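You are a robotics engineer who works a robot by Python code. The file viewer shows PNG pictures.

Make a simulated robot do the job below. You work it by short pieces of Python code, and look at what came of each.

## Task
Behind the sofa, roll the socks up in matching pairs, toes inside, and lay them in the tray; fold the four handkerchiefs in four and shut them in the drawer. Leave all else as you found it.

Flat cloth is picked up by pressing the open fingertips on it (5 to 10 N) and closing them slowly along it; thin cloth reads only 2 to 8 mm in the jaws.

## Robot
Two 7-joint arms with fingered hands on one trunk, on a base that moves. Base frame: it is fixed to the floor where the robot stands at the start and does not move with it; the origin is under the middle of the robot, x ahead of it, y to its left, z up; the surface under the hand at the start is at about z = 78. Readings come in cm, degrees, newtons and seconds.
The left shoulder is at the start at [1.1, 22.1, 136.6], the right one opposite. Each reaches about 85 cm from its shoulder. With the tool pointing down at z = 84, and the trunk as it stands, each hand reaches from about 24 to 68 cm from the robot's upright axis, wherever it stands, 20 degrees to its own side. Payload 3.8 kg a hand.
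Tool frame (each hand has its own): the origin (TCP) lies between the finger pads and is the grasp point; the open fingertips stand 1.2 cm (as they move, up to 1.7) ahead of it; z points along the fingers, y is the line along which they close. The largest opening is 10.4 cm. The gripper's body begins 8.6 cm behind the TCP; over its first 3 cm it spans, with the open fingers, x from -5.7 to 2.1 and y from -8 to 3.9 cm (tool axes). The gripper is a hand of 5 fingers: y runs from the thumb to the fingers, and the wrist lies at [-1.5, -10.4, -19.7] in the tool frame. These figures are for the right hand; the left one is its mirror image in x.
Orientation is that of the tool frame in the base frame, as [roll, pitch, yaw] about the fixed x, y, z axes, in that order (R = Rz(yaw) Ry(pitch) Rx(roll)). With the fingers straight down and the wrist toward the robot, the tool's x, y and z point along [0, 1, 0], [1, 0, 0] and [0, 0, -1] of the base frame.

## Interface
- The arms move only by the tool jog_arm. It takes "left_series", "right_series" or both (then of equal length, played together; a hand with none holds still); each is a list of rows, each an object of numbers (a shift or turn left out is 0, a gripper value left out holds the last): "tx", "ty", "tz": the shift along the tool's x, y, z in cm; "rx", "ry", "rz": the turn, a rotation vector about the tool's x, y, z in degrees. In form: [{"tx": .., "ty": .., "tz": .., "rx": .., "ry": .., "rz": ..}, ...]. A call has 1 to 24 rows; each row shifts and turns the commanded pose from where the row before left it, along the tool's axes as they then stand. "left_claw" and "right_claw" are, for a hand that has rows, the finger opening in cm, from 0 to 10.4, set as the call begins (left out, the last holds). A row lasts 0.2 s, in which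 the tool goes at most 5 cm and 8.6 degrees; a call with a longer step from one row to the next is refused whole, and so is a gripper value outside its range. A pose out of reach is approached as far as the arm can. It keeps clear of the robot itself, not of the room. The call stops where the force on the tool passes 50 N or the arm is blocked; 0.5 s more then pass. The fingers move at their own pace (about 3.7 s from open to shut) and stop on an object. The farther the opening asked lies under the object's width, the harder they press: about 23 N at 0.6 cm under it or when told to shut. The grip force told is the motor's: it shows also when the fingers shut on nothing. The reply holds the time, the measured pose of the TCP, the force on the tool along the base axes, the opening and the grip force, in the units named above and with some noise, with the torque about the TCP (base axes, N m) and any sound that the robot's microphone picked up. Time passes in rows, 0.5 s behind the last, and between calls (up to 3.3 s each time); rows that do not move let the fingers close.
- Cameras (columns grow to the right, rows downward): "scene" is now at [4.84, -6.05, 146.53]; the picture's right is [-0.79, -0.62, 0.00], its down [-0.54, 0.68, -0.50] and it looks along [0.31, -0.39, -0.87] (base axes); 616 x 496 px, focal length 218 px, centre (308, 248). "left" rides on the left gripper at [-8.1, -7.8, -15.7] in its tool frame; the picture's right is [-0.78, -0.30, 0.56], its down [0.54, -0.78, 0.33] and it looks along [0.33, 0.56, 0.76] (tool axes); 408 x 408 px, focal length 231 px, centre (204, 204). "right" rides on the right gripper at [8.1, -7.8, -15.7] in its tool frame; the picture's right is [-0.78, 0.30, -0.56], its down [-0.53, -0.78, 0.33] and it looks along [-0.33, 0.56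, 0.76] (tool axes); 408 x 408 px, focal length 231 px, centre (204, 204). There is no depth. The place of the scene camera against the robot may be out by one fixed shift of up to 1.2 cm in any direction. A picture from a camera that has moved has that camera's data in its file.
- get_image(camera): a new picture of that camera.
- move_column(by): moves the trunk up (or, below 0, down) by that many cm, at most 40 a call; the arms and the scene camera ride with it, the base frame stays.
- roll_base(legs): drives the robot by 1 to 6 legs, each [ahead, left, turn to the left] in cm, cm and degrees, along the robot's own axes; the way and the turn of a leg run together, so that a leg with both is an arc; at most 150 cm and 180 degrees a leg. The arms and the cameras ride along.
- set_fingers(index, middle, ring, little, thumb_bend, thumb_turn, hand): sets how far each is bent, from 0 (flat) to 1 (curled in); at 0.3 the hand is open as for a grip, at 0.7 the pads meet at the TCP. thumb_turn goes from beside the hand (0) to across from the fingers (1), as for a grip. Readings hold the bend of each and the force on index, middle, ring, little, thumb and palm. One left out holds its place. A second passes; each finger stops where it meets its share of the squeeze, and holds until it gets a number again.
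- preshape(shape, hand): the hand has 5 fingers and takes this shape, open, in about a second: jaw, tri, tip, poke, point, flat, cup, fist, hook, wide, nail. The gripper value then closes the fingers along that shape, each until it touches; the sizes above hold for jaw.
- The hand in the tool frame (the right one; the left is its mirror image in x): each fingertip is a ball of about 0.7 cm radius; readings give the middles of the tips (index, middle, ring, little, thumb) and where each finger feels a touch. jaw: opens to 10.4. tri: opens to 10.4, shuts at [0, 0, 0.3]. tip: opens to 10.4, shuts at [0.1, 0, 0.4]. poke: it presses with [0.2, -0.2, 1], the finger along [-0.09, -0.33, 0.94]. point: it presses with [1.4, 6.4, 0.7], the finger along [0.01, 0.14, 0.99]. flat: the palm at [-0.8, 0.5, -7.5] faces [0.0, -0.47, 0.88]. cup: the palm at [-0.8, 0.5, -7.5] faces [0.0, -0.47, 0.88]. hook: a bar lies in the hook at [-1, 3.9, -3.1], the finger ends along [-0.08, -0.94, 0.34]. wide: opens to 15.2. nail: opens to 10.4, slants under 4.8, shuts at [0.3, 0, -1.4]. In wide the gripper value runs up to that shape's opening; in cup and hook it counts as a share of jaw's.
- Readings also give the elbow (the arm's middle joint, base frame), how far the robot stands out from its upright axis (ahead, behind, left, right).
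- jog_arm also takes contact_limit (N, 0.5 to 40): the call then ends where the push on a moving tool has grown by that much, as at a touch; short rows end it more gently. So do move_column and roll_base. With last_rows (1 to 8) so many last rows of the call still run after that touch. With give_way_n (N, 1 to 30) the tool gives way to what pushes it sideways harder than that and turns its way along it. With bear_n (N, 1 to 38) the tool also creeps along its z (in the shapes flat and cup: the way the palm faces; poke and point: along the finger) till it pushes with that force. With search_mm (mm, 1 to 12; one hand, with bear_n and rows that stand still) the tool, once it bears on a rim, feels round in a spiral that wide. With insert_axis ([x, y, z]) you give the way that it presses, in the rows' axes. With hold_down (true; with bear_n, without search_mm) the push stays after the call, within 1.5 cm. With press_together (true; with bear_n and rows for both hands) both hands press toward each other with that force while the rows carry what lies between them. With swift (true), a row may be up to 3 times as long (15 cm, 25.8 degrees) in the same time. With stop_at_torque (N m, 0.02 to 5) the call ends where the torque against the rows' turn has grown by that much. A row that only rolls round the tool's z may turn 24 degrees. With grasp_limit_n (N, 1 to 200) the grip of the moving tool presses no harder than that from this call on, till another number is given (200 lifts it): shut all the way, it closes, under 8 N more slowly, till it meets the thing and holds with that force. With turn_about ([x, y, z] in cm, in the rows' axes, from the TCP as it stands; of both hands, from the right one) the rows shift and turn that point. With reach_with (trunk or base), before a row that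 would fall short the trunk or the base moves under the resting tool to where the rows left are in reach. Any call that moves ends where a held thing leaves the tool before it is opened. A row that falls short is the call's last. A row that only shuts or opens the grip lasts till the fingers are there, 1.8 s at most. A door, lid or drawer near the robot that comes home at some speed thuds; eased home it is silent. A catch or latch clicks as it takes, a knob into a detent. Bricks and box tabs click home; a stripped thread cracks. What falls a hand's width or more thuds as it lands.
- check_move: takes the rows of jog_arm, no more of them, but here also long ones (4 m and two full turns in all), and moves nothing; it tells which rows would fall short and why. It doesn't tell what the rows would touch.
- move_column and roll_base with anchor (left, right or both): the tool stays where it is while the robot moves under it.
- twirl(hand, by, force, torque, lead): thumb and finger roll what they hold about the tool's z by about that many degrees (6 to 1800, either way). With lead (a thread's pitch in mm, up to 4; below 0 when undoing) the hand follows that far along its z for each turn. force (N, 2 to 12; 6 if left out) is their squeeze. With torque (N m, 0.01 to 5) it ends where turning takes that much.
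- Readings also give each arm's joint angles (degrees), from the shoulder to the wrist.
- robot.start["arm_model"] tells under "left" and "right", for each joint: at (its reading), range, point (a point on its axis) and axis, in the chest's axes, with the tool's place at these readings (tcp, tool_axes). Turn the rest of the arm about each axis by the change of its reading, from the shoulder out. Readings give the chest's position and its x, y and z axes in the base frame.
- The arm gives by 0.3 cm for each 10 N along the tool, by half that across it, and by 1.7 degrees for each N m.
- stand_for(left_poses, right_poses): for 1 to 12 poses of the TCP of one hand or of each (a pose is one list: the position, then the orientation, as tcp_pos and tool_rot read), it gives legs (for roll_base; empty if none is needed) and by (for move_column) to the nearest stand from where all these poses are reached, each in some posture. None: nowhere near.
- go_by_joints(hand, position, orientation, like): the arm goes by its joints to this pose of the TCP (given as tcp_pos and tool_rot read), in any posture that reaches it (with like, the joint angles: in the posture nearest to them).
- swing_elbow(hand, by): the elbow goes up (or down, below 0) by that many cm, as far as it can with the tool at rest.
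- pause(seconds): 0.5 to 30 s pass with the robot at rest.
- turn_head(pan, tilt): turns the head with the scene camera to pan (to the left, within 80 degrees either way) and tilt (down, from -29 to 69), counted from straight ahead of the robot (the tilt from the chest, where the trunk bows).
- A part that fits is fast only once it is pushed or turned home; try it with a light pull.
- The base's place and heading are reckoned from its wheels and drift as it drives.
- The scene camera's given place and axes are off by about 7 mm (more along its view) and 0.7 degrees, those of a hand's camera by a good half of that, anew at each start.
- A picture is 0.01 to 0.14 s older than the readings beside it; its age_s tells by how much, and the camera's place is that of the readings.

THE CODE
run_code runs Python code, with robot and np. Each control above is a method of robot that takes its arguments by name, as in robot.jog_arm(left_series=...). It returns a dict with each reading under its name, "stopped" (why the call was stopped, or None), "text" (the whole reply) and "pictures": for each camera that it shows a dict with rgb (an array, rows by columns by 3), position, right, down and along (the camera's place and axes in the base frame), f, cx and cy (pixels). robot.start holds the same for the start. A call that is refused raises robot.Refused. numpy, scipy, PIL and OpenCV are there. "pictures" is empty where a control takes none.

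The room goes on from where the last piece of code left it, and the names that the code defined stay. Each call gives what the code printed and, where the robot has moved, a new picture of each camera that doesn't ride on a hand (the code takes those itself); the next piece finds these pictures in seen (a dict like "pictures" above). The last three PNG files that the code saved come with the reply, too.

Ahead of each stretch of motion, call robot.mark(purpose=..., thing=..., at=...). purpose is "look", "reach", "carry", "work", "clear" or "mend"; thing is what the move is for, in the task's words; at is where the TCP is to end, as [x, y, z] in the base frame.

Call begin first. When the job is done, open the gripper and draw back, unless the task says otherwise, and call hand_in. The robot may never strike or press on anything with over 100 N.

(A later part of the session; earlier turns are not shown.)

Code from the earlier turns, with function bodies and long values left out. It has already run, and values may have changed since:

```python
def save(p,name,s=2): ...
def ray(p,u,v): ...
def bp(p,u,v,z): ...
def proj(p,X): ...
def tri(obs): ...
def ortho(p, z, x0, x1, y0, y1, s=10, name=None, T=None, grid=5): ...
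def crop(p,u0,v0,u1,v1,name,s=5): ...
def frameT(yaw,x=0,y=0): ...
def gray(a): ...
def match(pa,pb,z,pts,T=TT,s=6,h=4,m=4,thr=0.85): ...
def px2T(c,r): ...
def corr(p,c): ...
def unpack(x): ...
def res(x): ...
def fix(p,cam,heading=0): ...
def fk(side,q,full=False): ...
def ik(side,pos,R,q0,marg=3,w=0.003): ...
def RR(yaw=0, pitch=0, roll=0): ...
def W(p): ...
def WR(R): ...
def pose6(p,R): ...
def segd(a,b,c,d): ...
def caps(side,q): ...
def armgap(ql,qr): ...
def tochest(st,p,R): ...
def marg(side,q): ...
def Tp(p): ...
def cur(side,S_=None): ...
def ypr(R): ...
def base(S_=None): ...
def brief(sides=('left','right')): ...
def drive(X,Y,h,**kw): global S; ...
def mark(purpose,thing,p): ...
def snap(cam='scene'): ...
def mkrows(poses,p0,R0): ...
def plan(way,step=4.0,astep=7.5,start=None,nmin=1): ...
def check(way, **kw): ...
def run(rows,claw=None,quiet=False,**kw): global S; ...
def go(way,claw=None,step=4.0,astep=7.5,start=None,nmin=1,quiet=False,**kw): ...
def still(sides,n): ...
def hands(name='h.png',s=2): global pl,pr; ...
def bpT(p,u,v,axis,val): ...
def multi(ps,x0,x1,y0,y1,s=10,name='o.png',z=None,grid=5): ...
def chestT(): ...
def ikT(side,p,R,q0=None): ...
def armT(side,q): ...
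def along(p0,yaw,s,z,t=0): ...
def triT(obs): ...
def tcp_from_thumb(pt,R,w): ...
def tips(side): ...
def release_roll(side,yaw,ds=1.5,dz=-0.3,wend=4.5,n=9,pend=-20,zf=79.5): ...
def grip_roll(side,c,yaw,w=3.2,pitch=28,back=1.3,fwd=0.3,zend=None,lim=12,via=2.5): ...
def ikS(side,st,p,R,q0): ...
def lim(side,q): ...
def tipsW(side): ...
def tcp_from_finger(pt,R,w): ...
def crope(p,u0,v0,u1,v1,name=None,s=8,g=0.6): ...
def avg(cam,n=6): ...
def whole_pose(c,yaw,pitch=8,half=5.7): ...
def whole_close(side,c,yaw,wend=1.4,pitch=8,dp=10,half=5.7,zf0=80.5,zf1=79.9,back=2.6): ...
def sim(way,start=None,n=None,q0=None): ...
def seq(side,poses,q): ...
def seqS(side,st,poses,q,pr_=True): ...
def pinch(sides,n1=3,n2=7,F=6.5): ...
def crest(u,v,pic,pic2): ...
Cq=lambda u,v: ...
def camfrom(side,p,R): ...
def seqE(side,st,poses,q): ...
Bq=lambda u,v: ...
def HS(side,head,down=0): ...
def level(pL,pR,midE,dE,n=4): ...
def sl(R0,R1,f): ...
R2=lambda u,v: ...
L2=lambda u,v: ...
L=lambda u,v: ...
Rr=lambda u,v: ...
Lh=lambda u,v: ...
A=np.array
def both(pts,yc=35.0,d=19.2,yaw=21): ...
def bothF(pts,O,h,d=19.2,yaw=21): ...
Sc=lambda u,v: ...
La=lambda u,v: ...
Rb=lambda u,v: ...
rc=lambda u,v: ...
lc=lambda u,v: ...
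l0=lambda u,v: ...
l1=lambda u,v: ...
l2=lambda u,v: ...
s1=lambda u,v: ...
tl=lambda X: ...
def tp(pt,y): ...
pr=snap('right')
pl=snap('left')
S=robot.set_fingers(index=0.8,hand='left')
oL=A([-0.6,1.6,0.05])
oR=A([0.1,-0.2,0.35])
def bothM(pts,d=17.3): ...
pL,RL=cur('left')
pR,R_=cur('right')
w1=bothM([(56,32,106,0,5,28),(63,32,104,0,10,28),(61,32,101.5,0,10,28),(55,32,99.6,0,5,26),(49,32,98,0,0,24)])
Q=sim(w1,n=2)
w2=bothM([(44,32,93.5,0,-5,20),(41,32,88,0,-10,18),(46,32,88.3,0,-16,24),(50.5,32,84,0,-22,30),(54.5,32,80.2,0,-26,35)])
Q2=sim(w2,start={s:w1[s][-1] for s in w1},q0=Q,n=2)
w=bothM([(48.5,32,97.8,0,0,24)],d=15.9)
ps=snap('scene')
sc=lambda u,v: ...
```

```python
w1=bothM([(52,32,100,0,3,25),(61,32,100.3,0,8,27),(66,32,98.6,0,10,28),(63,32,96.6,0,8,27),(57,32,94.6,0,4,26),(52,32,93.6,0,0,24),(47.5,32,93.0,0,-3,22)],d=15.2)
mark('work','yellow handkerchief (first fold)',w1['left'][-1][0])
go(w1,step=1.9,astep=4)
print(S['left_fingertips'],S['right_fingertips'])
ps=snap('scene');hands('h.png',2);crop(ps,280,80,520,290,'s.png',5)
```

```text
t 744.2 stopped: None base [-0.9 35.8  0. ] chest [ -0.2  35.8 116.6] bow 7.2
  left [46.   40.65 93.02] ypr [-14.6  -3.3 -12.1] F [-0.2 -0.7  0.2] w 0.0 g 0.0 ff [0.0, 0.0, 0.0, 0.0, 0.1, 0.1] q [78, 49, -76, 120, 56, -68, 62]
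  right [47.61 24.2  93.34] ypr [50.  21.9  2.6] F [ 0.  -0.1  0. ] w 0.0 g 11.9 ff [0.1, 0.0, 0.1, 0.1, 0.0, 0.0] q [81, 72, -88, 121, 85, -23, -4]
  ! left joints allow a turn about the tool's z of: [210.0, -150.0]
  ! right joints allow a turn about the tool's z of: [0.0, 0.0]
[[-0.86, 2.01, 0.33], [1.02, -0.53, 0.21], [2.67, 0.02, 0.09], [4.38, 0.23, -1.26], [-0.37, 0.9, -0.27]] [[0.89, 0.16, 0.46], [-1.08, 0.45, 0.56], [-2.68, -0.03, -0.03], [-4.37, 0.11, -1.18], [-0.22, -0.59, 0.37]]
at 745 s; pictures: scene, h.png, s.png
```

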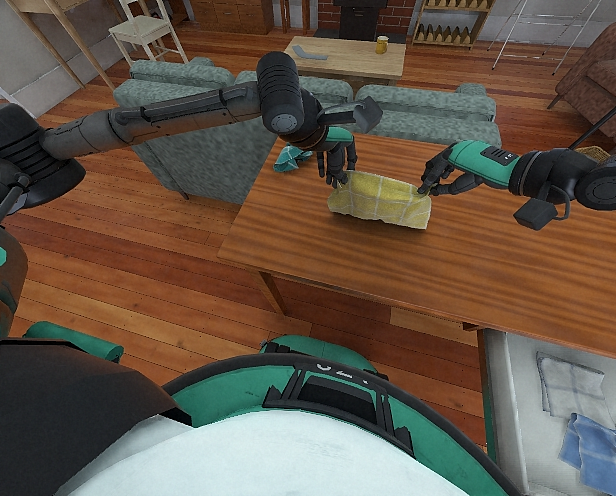

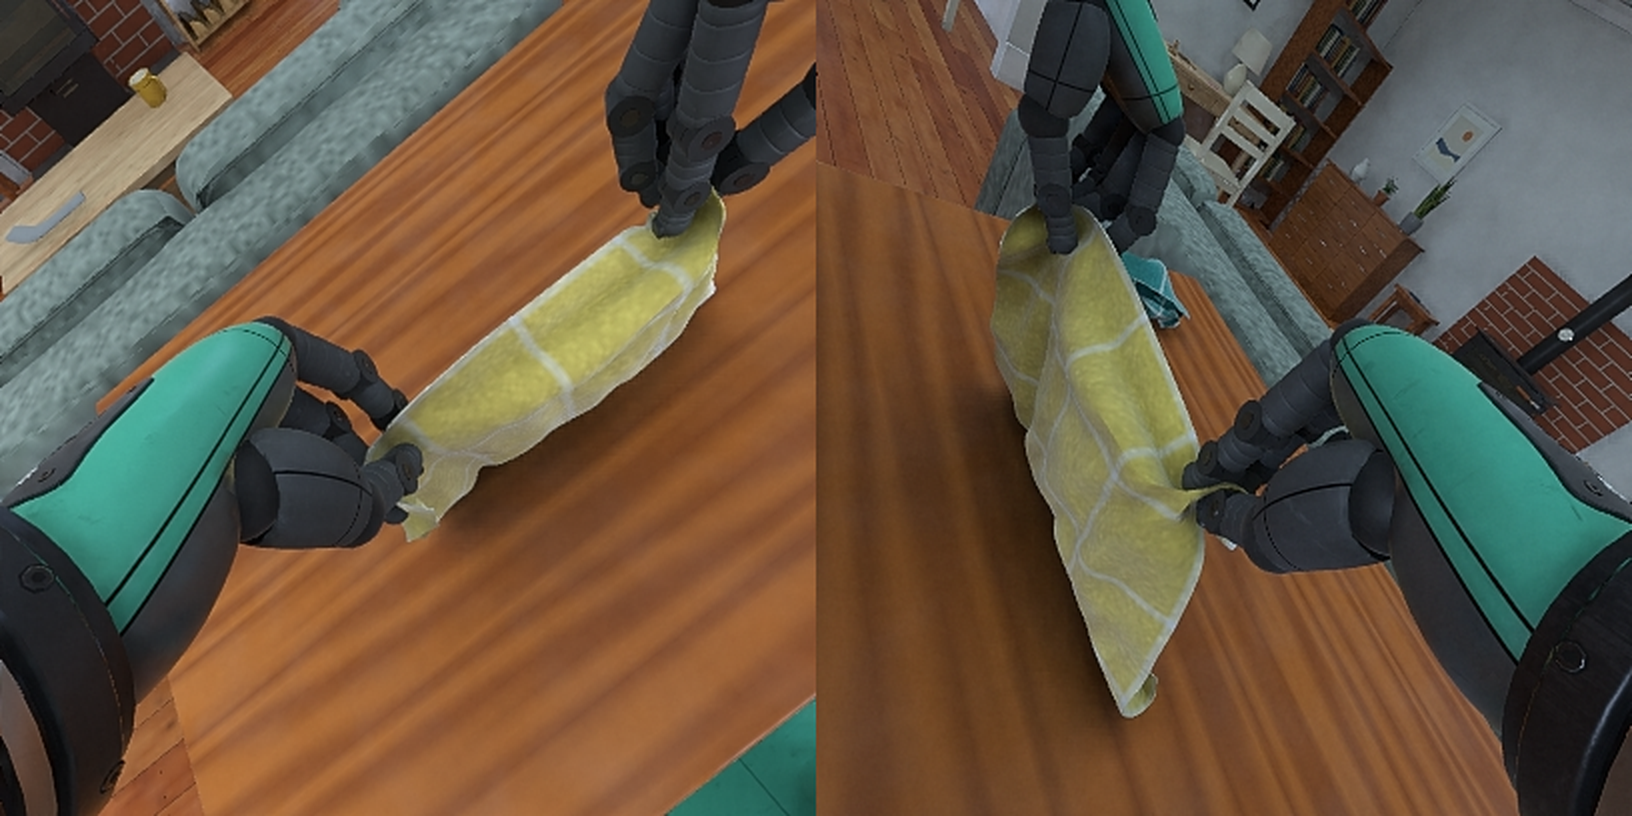

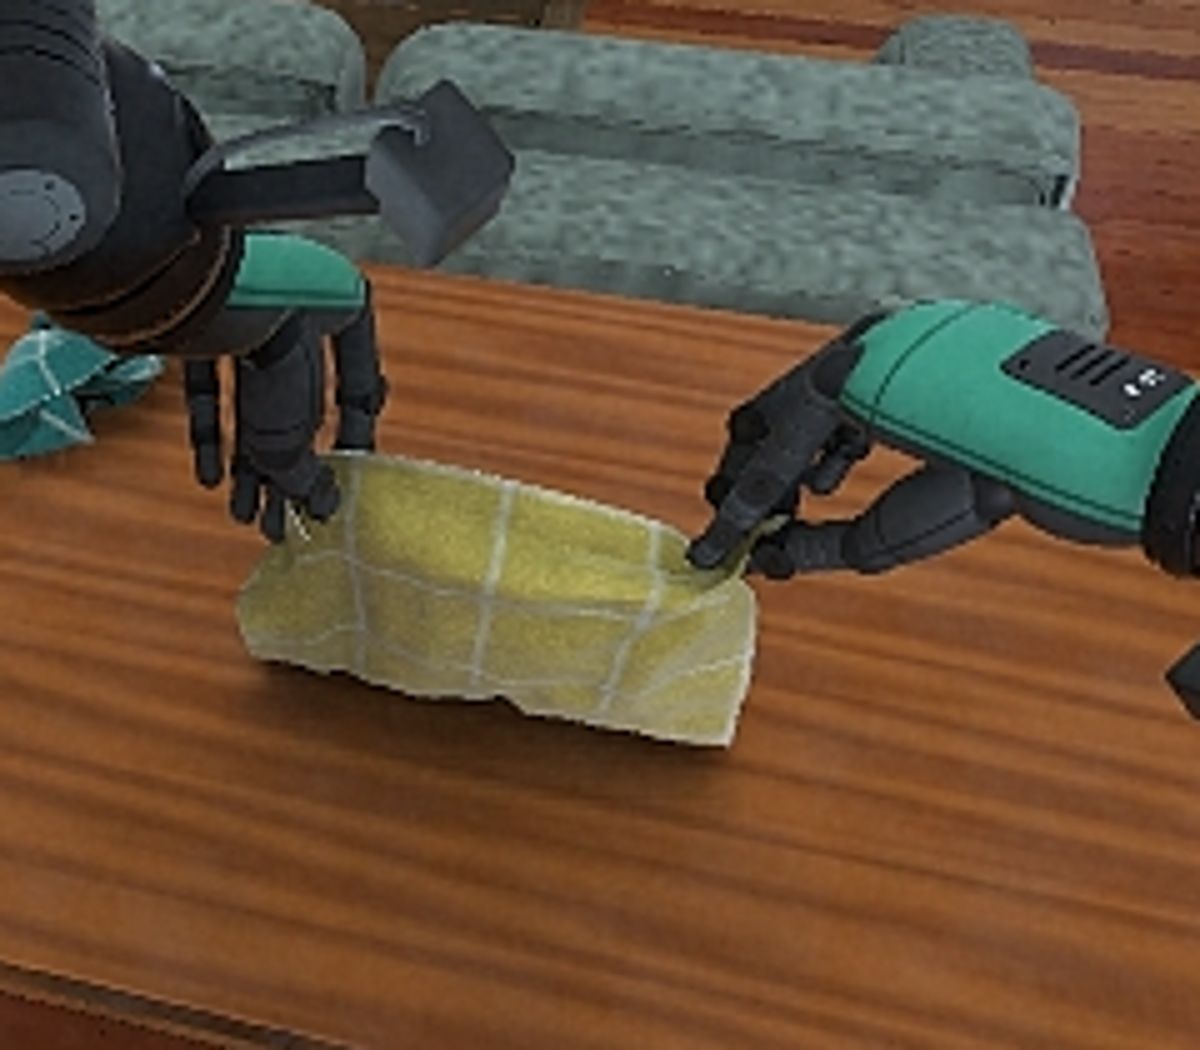

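```python
w=bothM([(44,32,90,0,-6,20),(41.5,32,86.6,0,-9,19)],d=15.2)
Q=sim(w,n=5)
mark('work','yellow handkerchief (first fold)',w['left'][-1][0])
go(w,step=1.6,astep=4)
print(S['left_fingertips'],S['right_fingertips'])
ps=snap('scene');hands('h.png',2);crop(ps,280,110,520,300,'s.png',5)
multi([ps,pl],34,68,12,52,s=16,name='o.png')
```

```text
0 l [44. 41. 91.] e0.0 21j4 [ 76  50 -77 123  55 -69  64] r [45. 24. 92.] e0.0 20j4 [ 79  74 -89 124  79 -22   1] gap 11.1
 2 l [40. 41. 87.] e0.0 18j4 [ 72  51 -81 126  51 -68  68] r [42. 24. 87.] e0.0 16j4 [ 72  75 -91 128  64 -19  10] gap 11.0
t 746.2 stopped: None base [-0.9 35.8  0. ] chest [ -0.3  35.7 116.7] bow 7.2
  left [40.22 40.59 86.74] ypr [-15.   -8.8 -12. ] F [-0.4 -0.6  0. ] w 0.0 g 0.0 ff [0.0, 0.1, 0.0, 0.1, 0.0, 0.0] q [72, 51, -81, 126, 51, -68, 68]
  right [41.62 24.43 87.05] ypr [50.  19.2  3.3] F [ 0.1 -0.2  0.3] w 0.0 g 12.1 ff [0.0, 0.0, 0.0, 0.0, 0.0, 0.0] q [72, 76, -91, 128, 64, -18, 10]
  ! left joints allow a turn about the tool's z of: [220.0, -110.0]
  ! right joints allow a turn about the tool's z of: [0.0, 0.0]
[[-0.86, 2.01, 0.33], [1.02, -0.53, 0.21], [2.67, 0.02, 0.09], [4.38, 0.23, -1.26], [-0.37, 0.9, -0.27]] [[0.89, 0.16, 0.46], [-1.08, 0.45, 0.56], [-2.68, -0.03, -0.03], [-4.37, 0.11, -1.18], [-0.22, -0.59, 0.37]]
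at 746 s; pictures: scene, h.png, s.png, o.png
```

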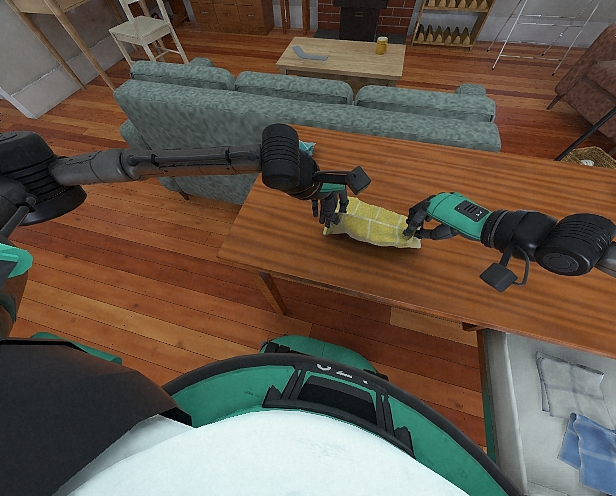

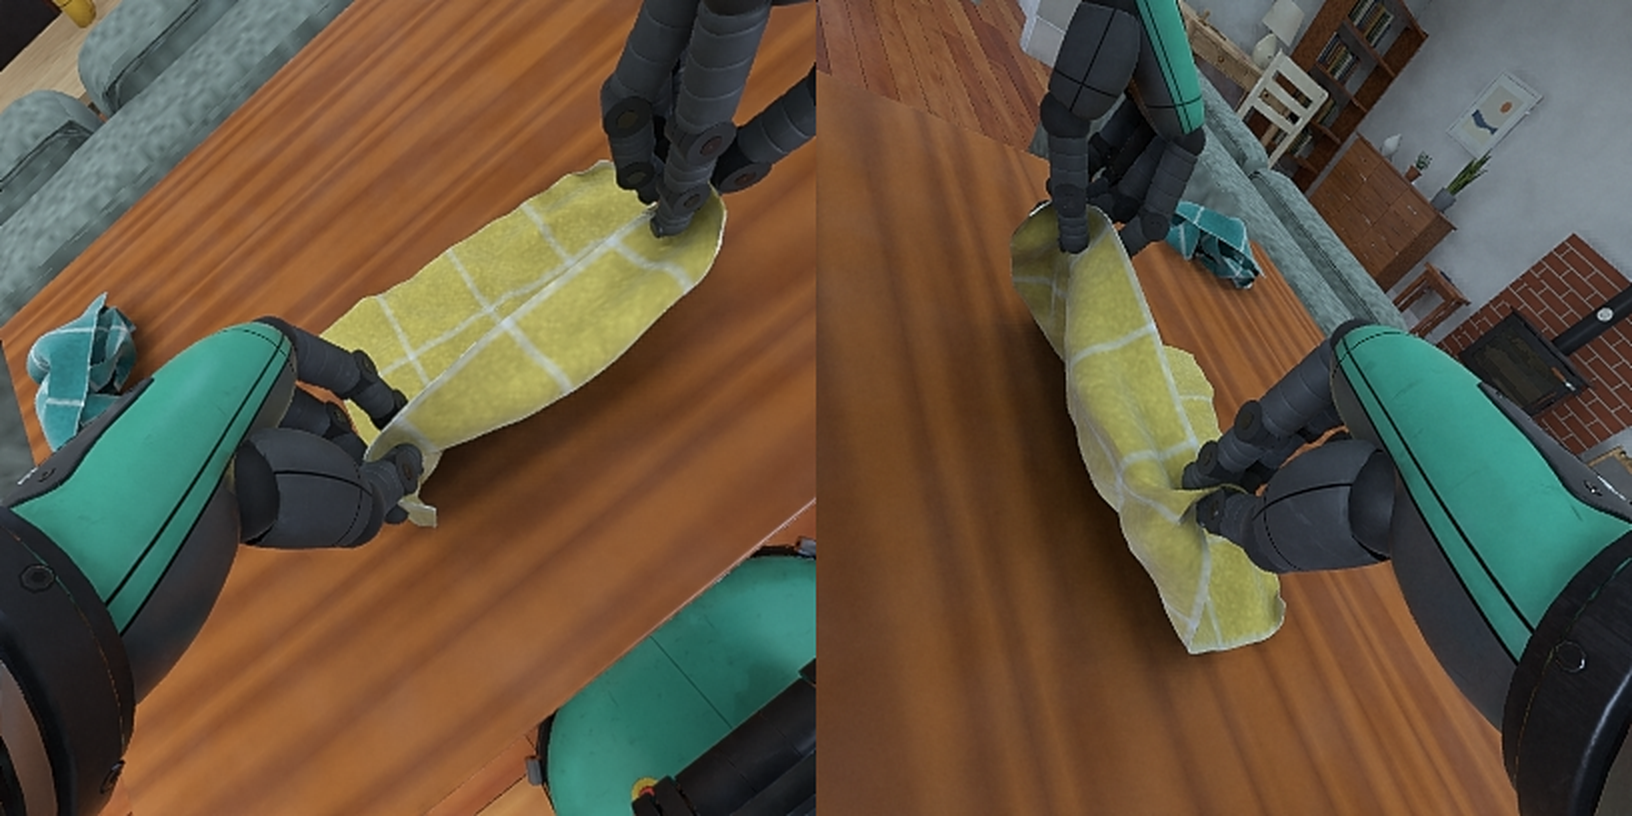

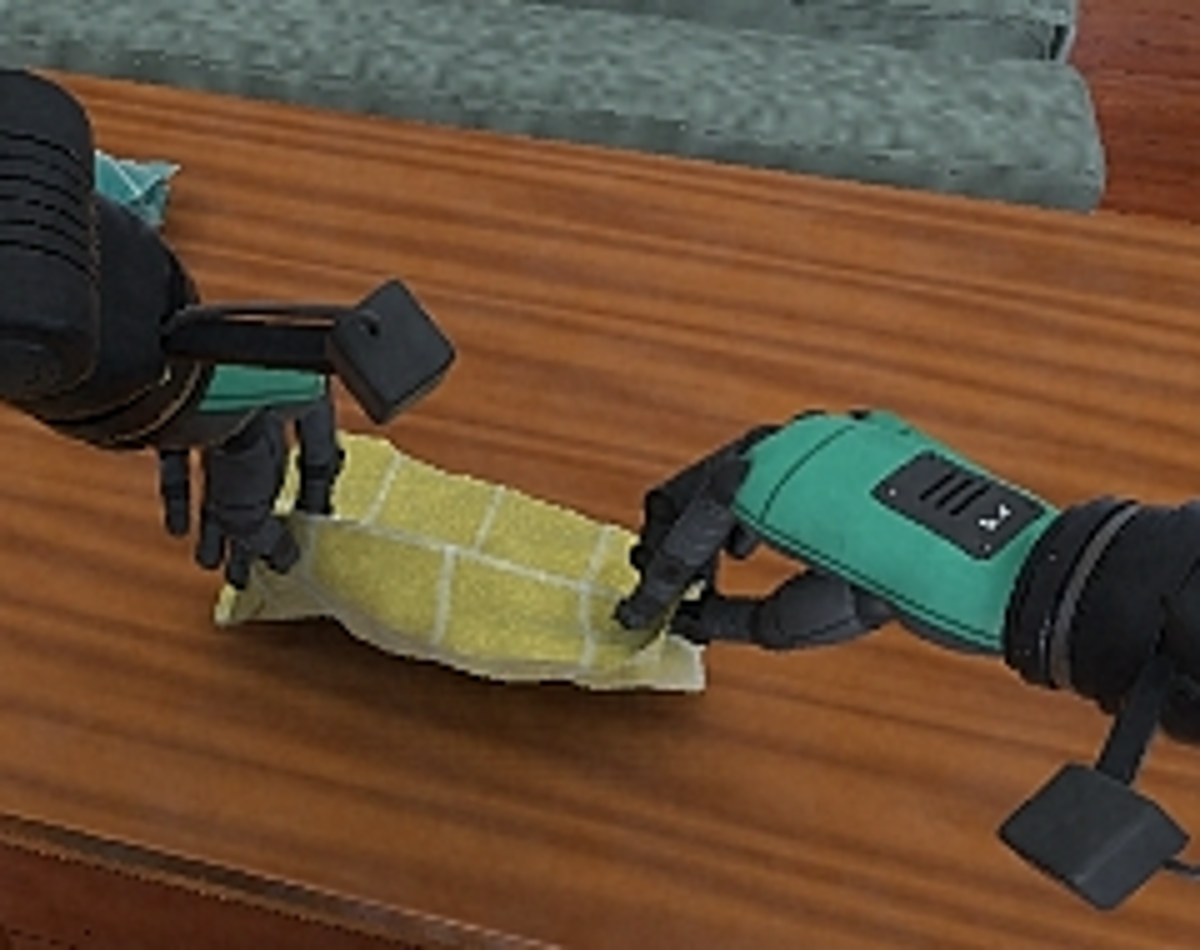

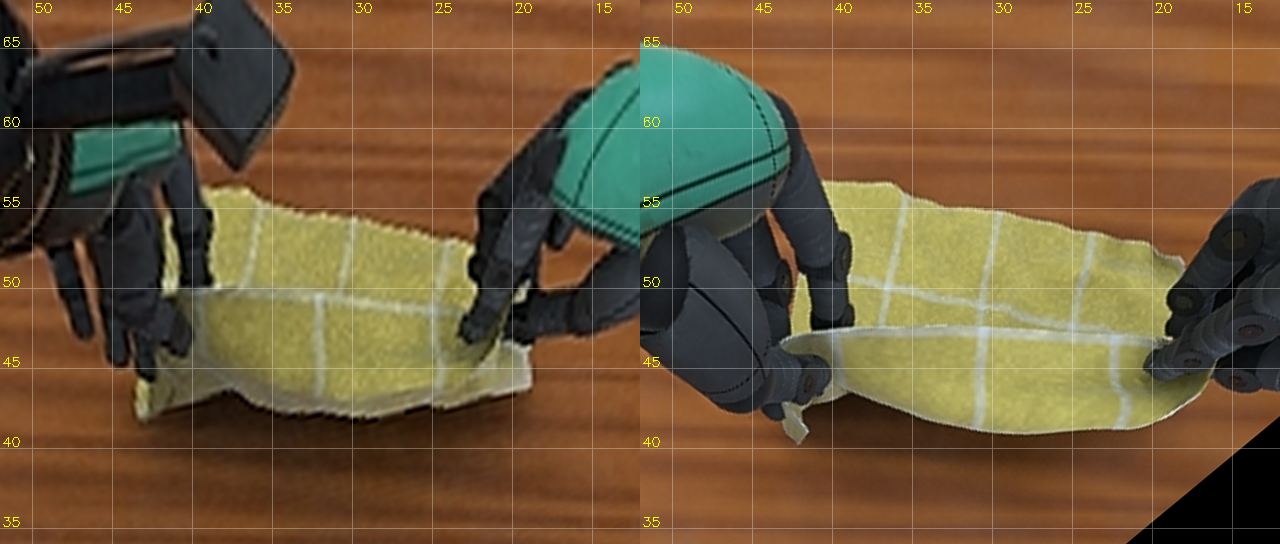

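```python
sc=lambda u,v:(ps,280+u/5,110+v/5);L_=lambda u,v:(pl,u/2,v/2);R2_=lambda u,v:(pr,(u-816)/2,v/2)
print('top12',triT([sc(452,548),L_(508,318),R2_(1155,328)]))
print('top6',triT([L_(614,238),R2_(1196,443)]),triT([sc(583,587),L_(614,238)]))
print('top18',triT([L_(396,418),R2_(1108,226)]))
print('x12,6',triT([L_(570,390),R2_(1068,365)]))
print('x6,6',triT([L_(692,282),R2_(1118,478)]))
print('x18,6',triT([L_(432,450),R2_(1068,283)]))
print(tips('left').round(1),tips('right').round(1))
crop(pr,130,170,270,330,'r.png',7);crop(pl,150,180,250,280,'l.png',9);crop(pr,80,80,200,200,'r2.png',8)
```

```text
top12 (array([42.12, 33.14, 87.85]), np.float64(4.3))
top6 (array([42.44, 27.26, 86.77]), np.float64(1.8)) (array([42.62, 27.08, 86.21]), np.float64(3.4))
top18 (array([41.45, 39.04, 88.99]), np.float64(4.0))
x12,6 (array([38.96, 32.83, 85.14]), np.float64(3.8))
x6,6 (array([38.88, 26.49, 85.77]), np.float64(5.0))
x18,6 (array([41.  , 39.04, 84.97]), np.float64(3.6))
[[41.9 39.2 86.3]
 [39.9 41.7 86.4]
 [40.8 43.1 86.1]
 [41.7 44.9 87. ]
 [41.1 40.1 86.9]] [[41.1 25.2 86.7]
 [42.8 24.2 86.6]
 [43.7 22.7 86.9]
 [44.9 21.4 88. ]
 [41.5 24.  86.5]]
at 746 s; pictures: r.png, l.png, r2.png
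```

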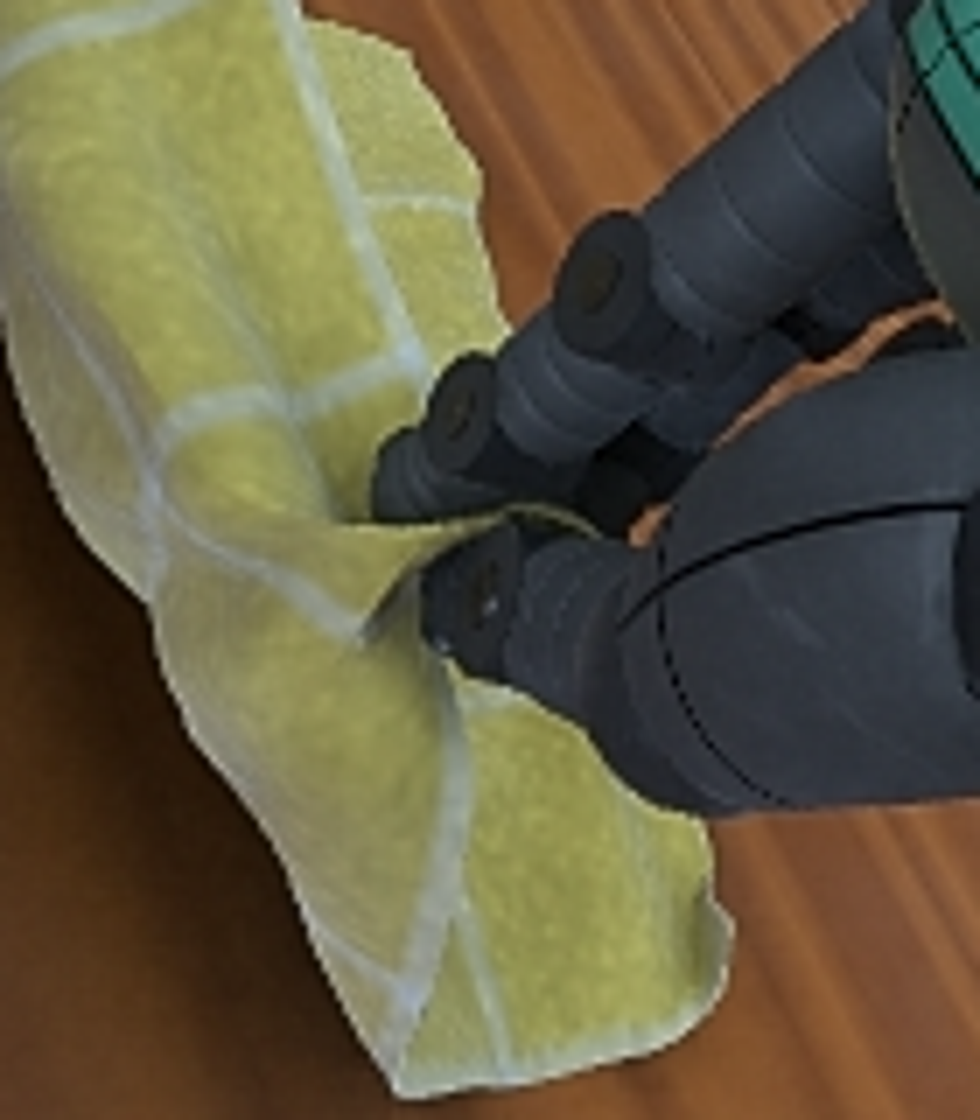

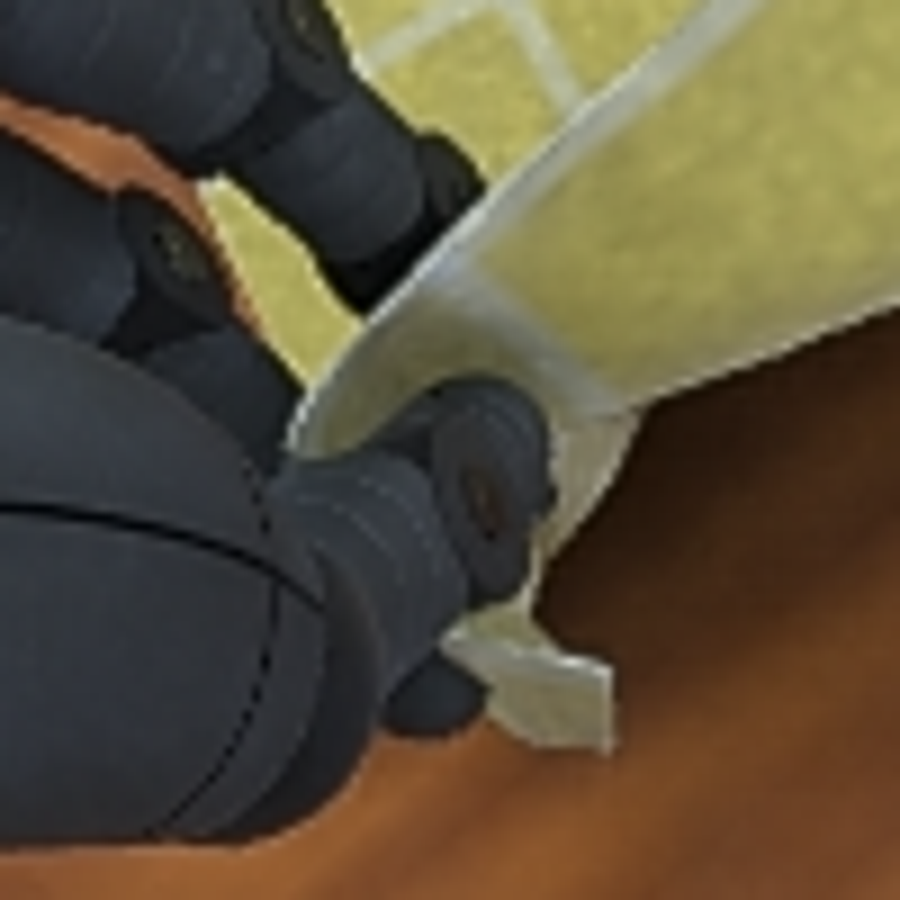

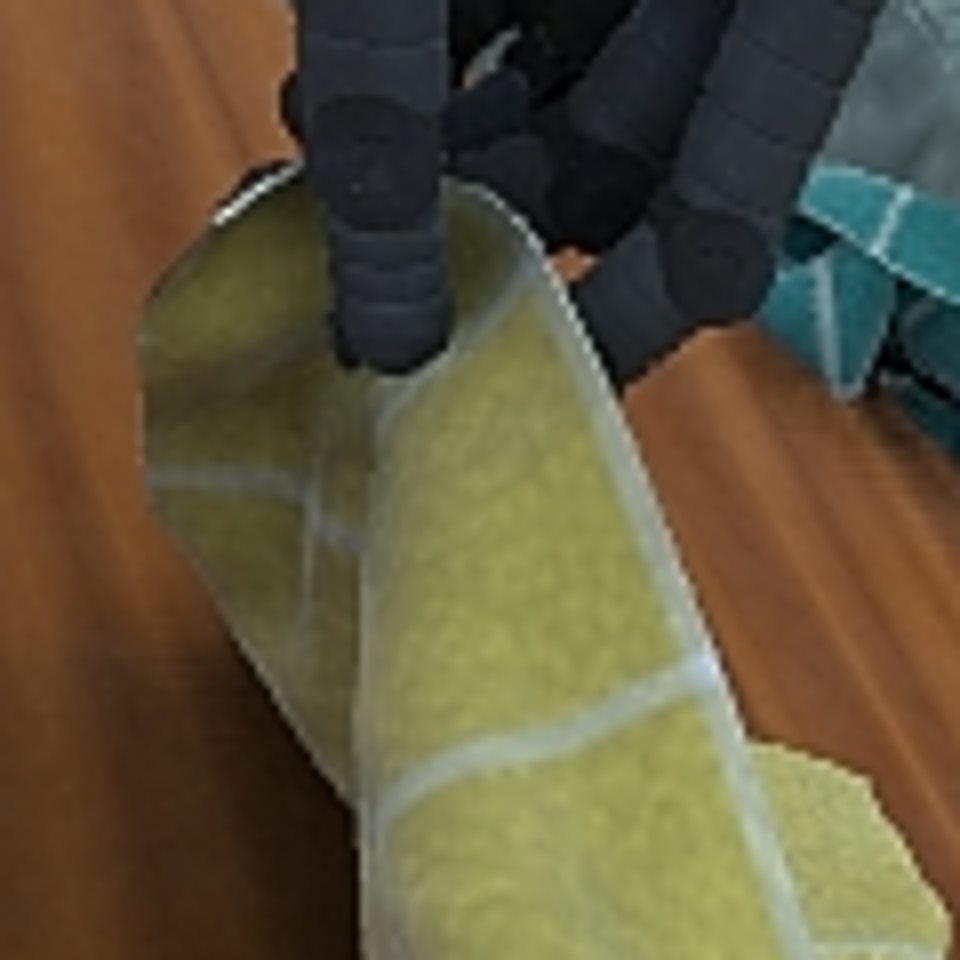

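```python
def uvp(u,v,O=(54.6,29.7),h=-10):
    a=np.radians(h);return A(O)-u*A([np.cos(a),np.sin(a)])+v*A([-np.sin(a),np.cos(a)])
w=bothM([(*uvp(9.8,-0.6),86.2,-5,-14,24),(*uvp(6.5,-0.9),83.2,-9,-20,29),(*uvp(3.8,-1.0),80.4,-10,-25,33)],d=15.2)
Q=sim(w,n=2)
mark('work','yellow handkerchief (first fold)',w['left'][-1][0])
go(w,step=1.3,astep=3)
ps=snap('scene');hands('h.png',2);crop(ps,280,110,520,300,'s.png',5)
multi([ps,pl],34,62,12,50,s=18,name='o.png')
```

```text
0 l [43. 40. 87.] e0.0 29j4 [ 74  45 -80 115  60 -68  57] r [44. 23. 87.] e0.0 19j4 [ 67  75 -87 125  54 -14  19] gap 11.0
 2 l [49. 39. 83.] e0.0 46j6 [ 75  32 -80  91  70 -69  40] r [47. 22. 83.] e0.0 28j4 [ 40  69 -65 116  33  -7  32] gap 11.2
 3 l [51. 38. 81.] e0.0 45j6 [ 75  25 -81  78  74 -70  32] r [49. 22. 81.] e0.0 36j4 [ 36  64 -62 108  31  -1  30] gap 11.3
t 748.8 stopped: None base [-0.9 35.8  0. ] chest [ -0.2  35.7 116.6] bow 7.2
  left [50.87 37.97 81.06] ypr [-24.9 -25.1 -11.9] F [-0.3 -0.9  0.5] w 0.0 g 0.1 ff [0.0, 0.0, 0.1, 0.1, 0.0, 0.0] q [76, 25, -82, 78, 74, -70, 33]
  right [49.48 21.7  80.78] ypr [40.1 32.9  2.7] F [ 0.6 -0.4  0.1] w 0.0 g 12.0 ff [0.0, 0.0, 0.0, 0.1, 0.0, 0.1] q [36, 65, -62, 108, 23, -1, 38]
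  ! left joints allow a turn about the tool's z of: [70.0, -90.0]
  ! right joints allow a turn about the tool's z of: [140.0, -280.0]
at 749 s; pictures: scene, h.png, s.png, o.png
```

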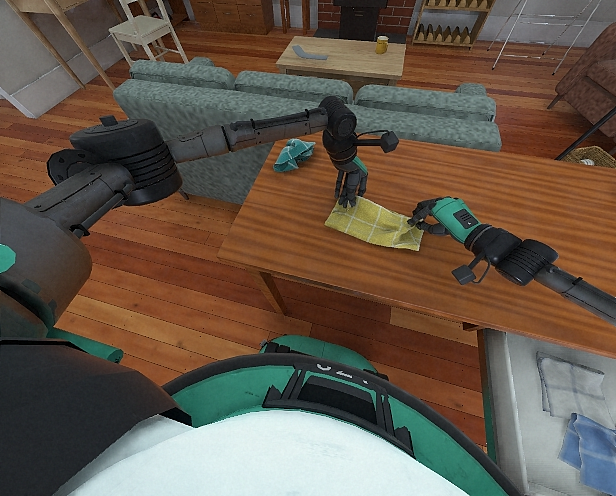

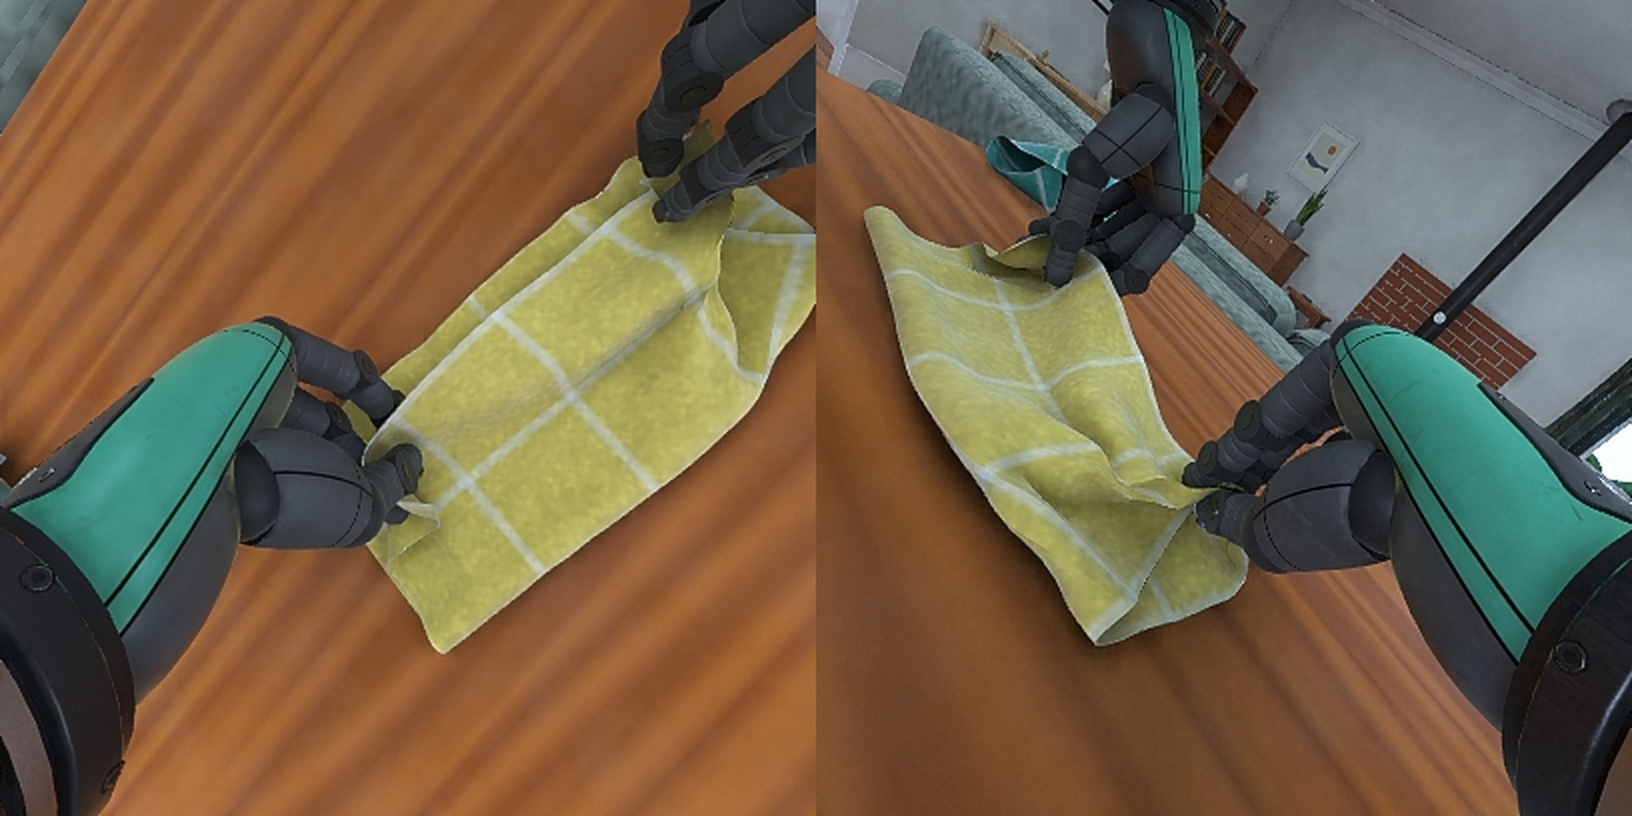

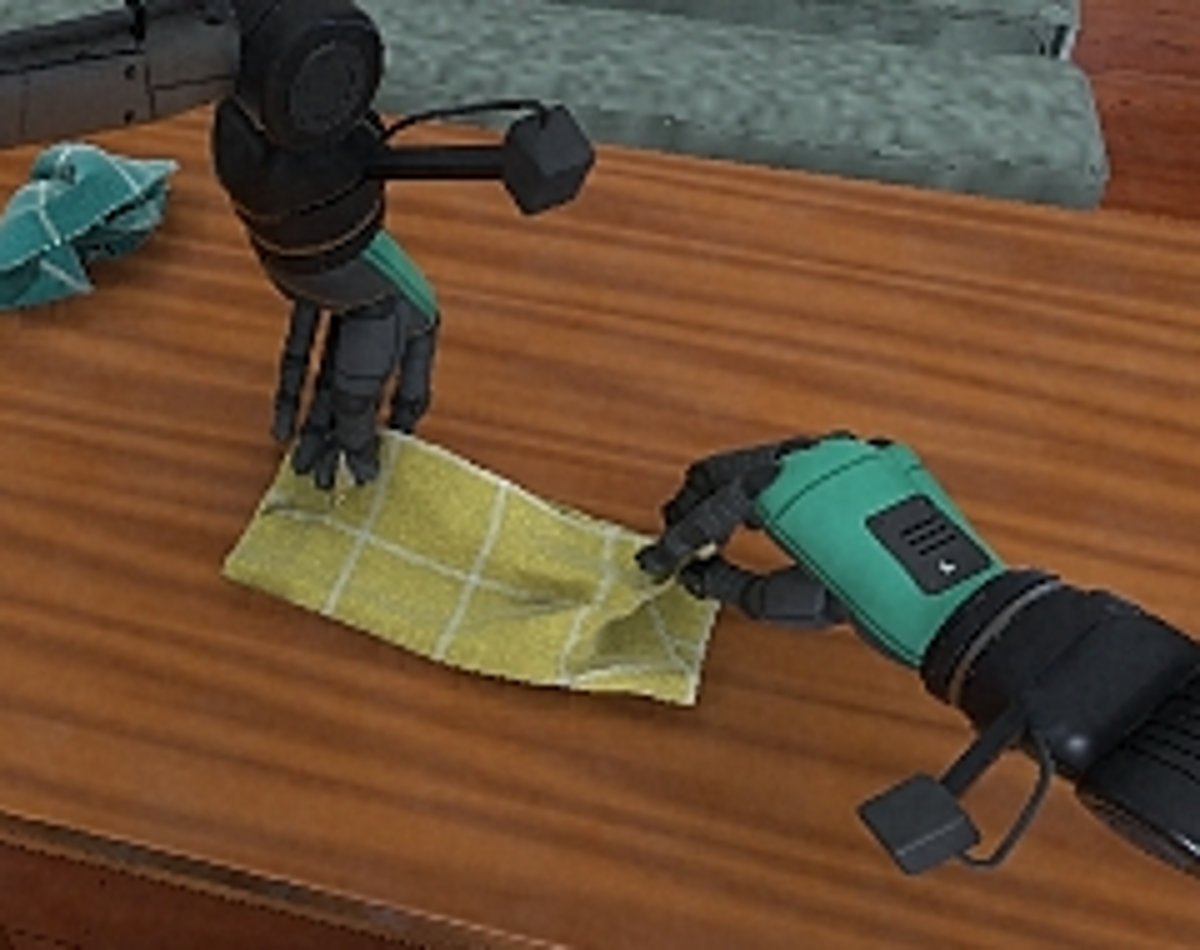

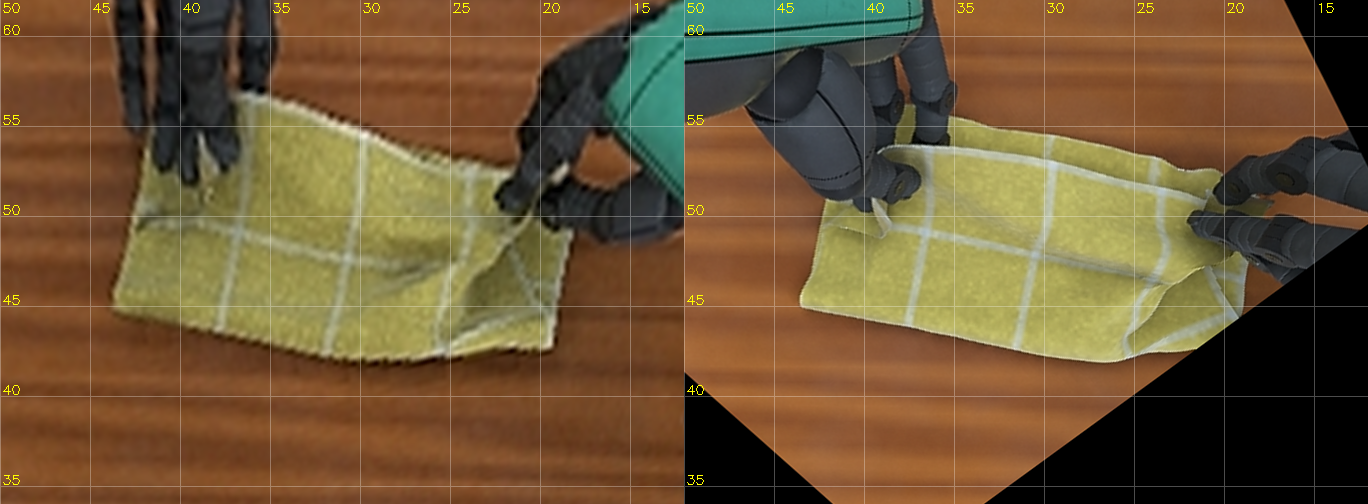

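```python
pL,RL=cur('left');pR,R_=cur('right')
w={'left':[(pL+A([0.6,-0.2,-0.1]),RL)],'right':[(pR+A([1.9,-0.7,0.0]),RR(35,44,3))]}
Q=sim(w);print(armT('right',Q['right']).round(0)[3:])
go(w,step=0.7,astep=3)
ps=snap('scene');hands('h.png',2)
multi([ps,pl],38,60,12,48,s=20,name='o.png')
```

```text
0 l [51. 38. 81.] e0.0 45j6 [ 76  24 -82  77  75 -70  32] r [50. 21. 81.] e0.0 38j4 [ 23  60 -48 106  21   2  33] gap 11.6
 1 l [51. 38. 81.] e0.0 45j6 [ 76  24 -82  76  75 -70  32] r [51. 21. 81.] e0.0 41j4 [ 15  54 -39 103  20   7  29] gap 11.9
[[ 9. -9. 98.]
 [18. -5. 93.]
 [36.  7. 88.]
 [40. 10. 87.]]
t 750.4 stopped: None base [-0.9 35.8  0. ] chest [ -0.2  35.8 116.6] bow 7.2
  left [51.42 37.87 80.93] ypr [-24.8 -24.9 -11.8] F [-0.3 -0.9  0.4] w 0.0 g 0.0 ff [0.1, 0.1, 0.1, 0.0, 0.0, 0.1] q [76, 24, -82, 76, 74, -69, 32]
  right [51.36 21.09 80.78] ypr [35.5 44.   2.9] F [0.5 0.1 0.2] w 0.0 g 12.0 ff [0.1, 0.0, 0.0, 0.0, 0.0, 0.1] q [16, 54, -40, 103, 19, 7, 30]
  ! left joints allow a turn about the tool's z of: [70.0, -90.0]
  ! right joints allow a turn about the tool's z of: [60.0, -260.0]
at 750 s; pictures: scene, h.png, o.png
```

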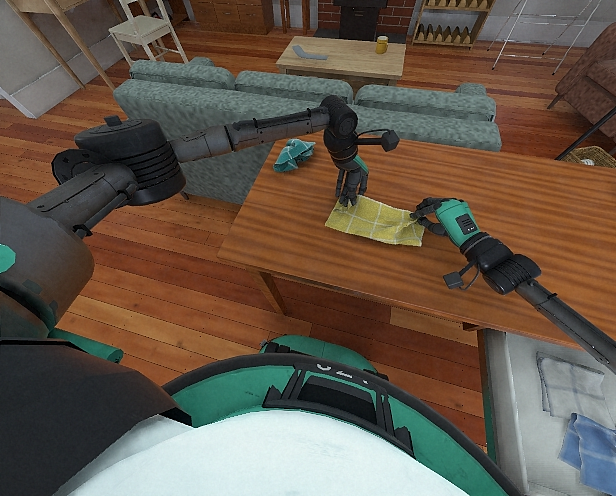

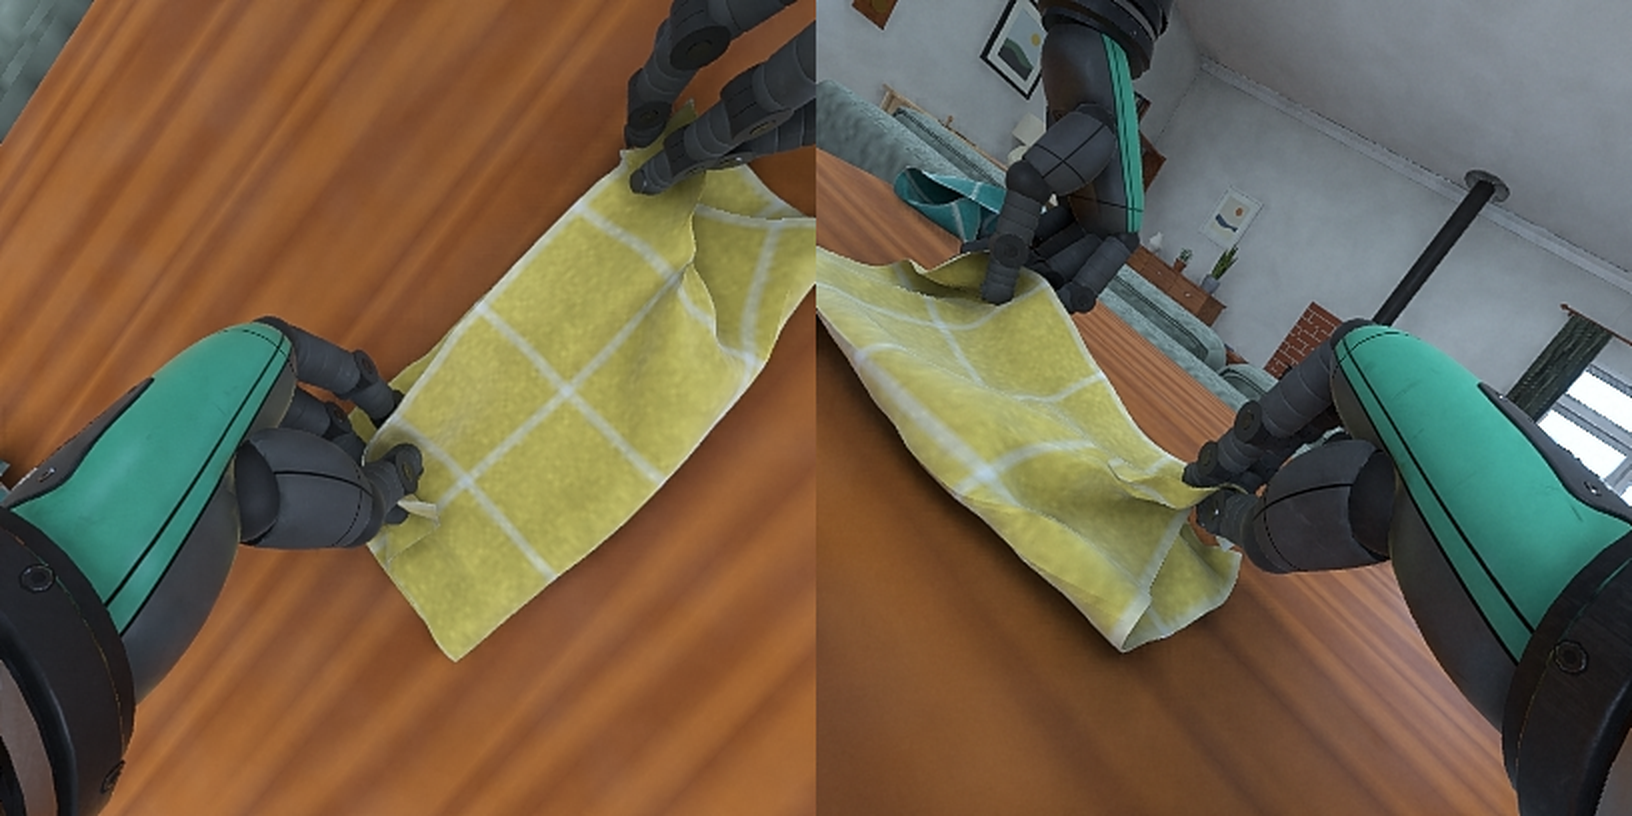

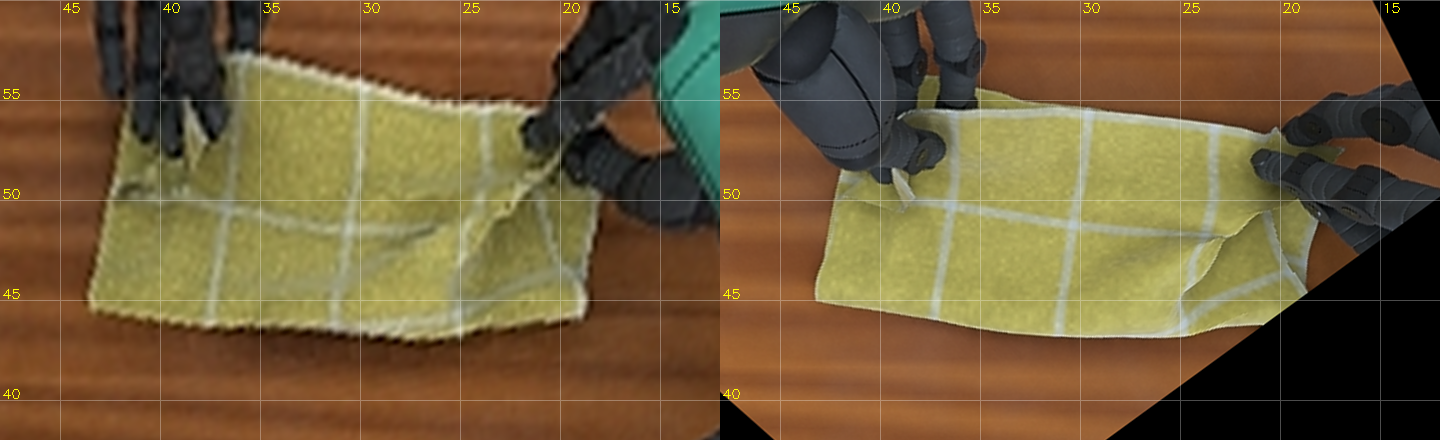

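```python
pL,RL=cur('left');pR,R_=cur('right')
mark('clear','yellow handkerchief',pL+A([1.5,4,7]))
w={'left':[(pL+A([0,0.1,0]),RL),(pL+A([0.6,1.2,0.3]),RL),(pL+A([1.2,3.2,1.6]),RL),(pL+A([0,3,8]),RR(-40,-12,-8))],
   'right':[(pR+A([0,-0.1,0]),R_),(pR+A([-0.3,-1.8,0.1]),R_),(pR+A([-0.8,-4.6,0.9]),R_),(pR+A([-3,-9,7]),RR(30,30,3))]}
r1=plan({s:w[s][:3] for s in w},step=0.9,astep=5)
for s in r1: r1[s]=still([s],2)[s]+r1[s]
r2=plan({s:w[s][3:] for s in w},start={s:w[s][2] for s in w},step=3)
run({s:r1[s]+r2[s] for s in w},claw={'left':2.8,'right':2.6})
ps=avg('scene',3);pl=avg('left',3);pr=avg('right',3)
multi([ps,pl],38,60,12,48,s=20,name='o.png');hands('h.png',2)
```

```text
t 753.8 stopped: None base [-0.9 35.8  0. ] chest [ -0.2  35.7 116.6] bow 7.2
  left [51.53 40.81 88.93] ypr [-40.3 -12.2  -8. ] F [-0.1 -0.8 -0.1] w 2.9 g 0.2 ff [0.1, 0.0, 0.0, 0.0, 0.0, 0.0] q [80, 36, -77, 92, 77, -67, 17]
  right [48.34 12.05 87.79] ypr [29.5 30.   3.3] F [ 0.2 -0.2  0.6] w 2.68 g 0.1 ff [0.0, 0.0, 0.0, 0.1, 0.1, 0.1] q [15, 84, -35, 120, 27, -5, 47]
  ! left joints allow a turn about the tool's z of: [90.0, -140.0]
  ! right joints allow a turn about the tool's z of: [130.0, 0.0]
at 754 s; pictures: scene, o.png, h.png
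```

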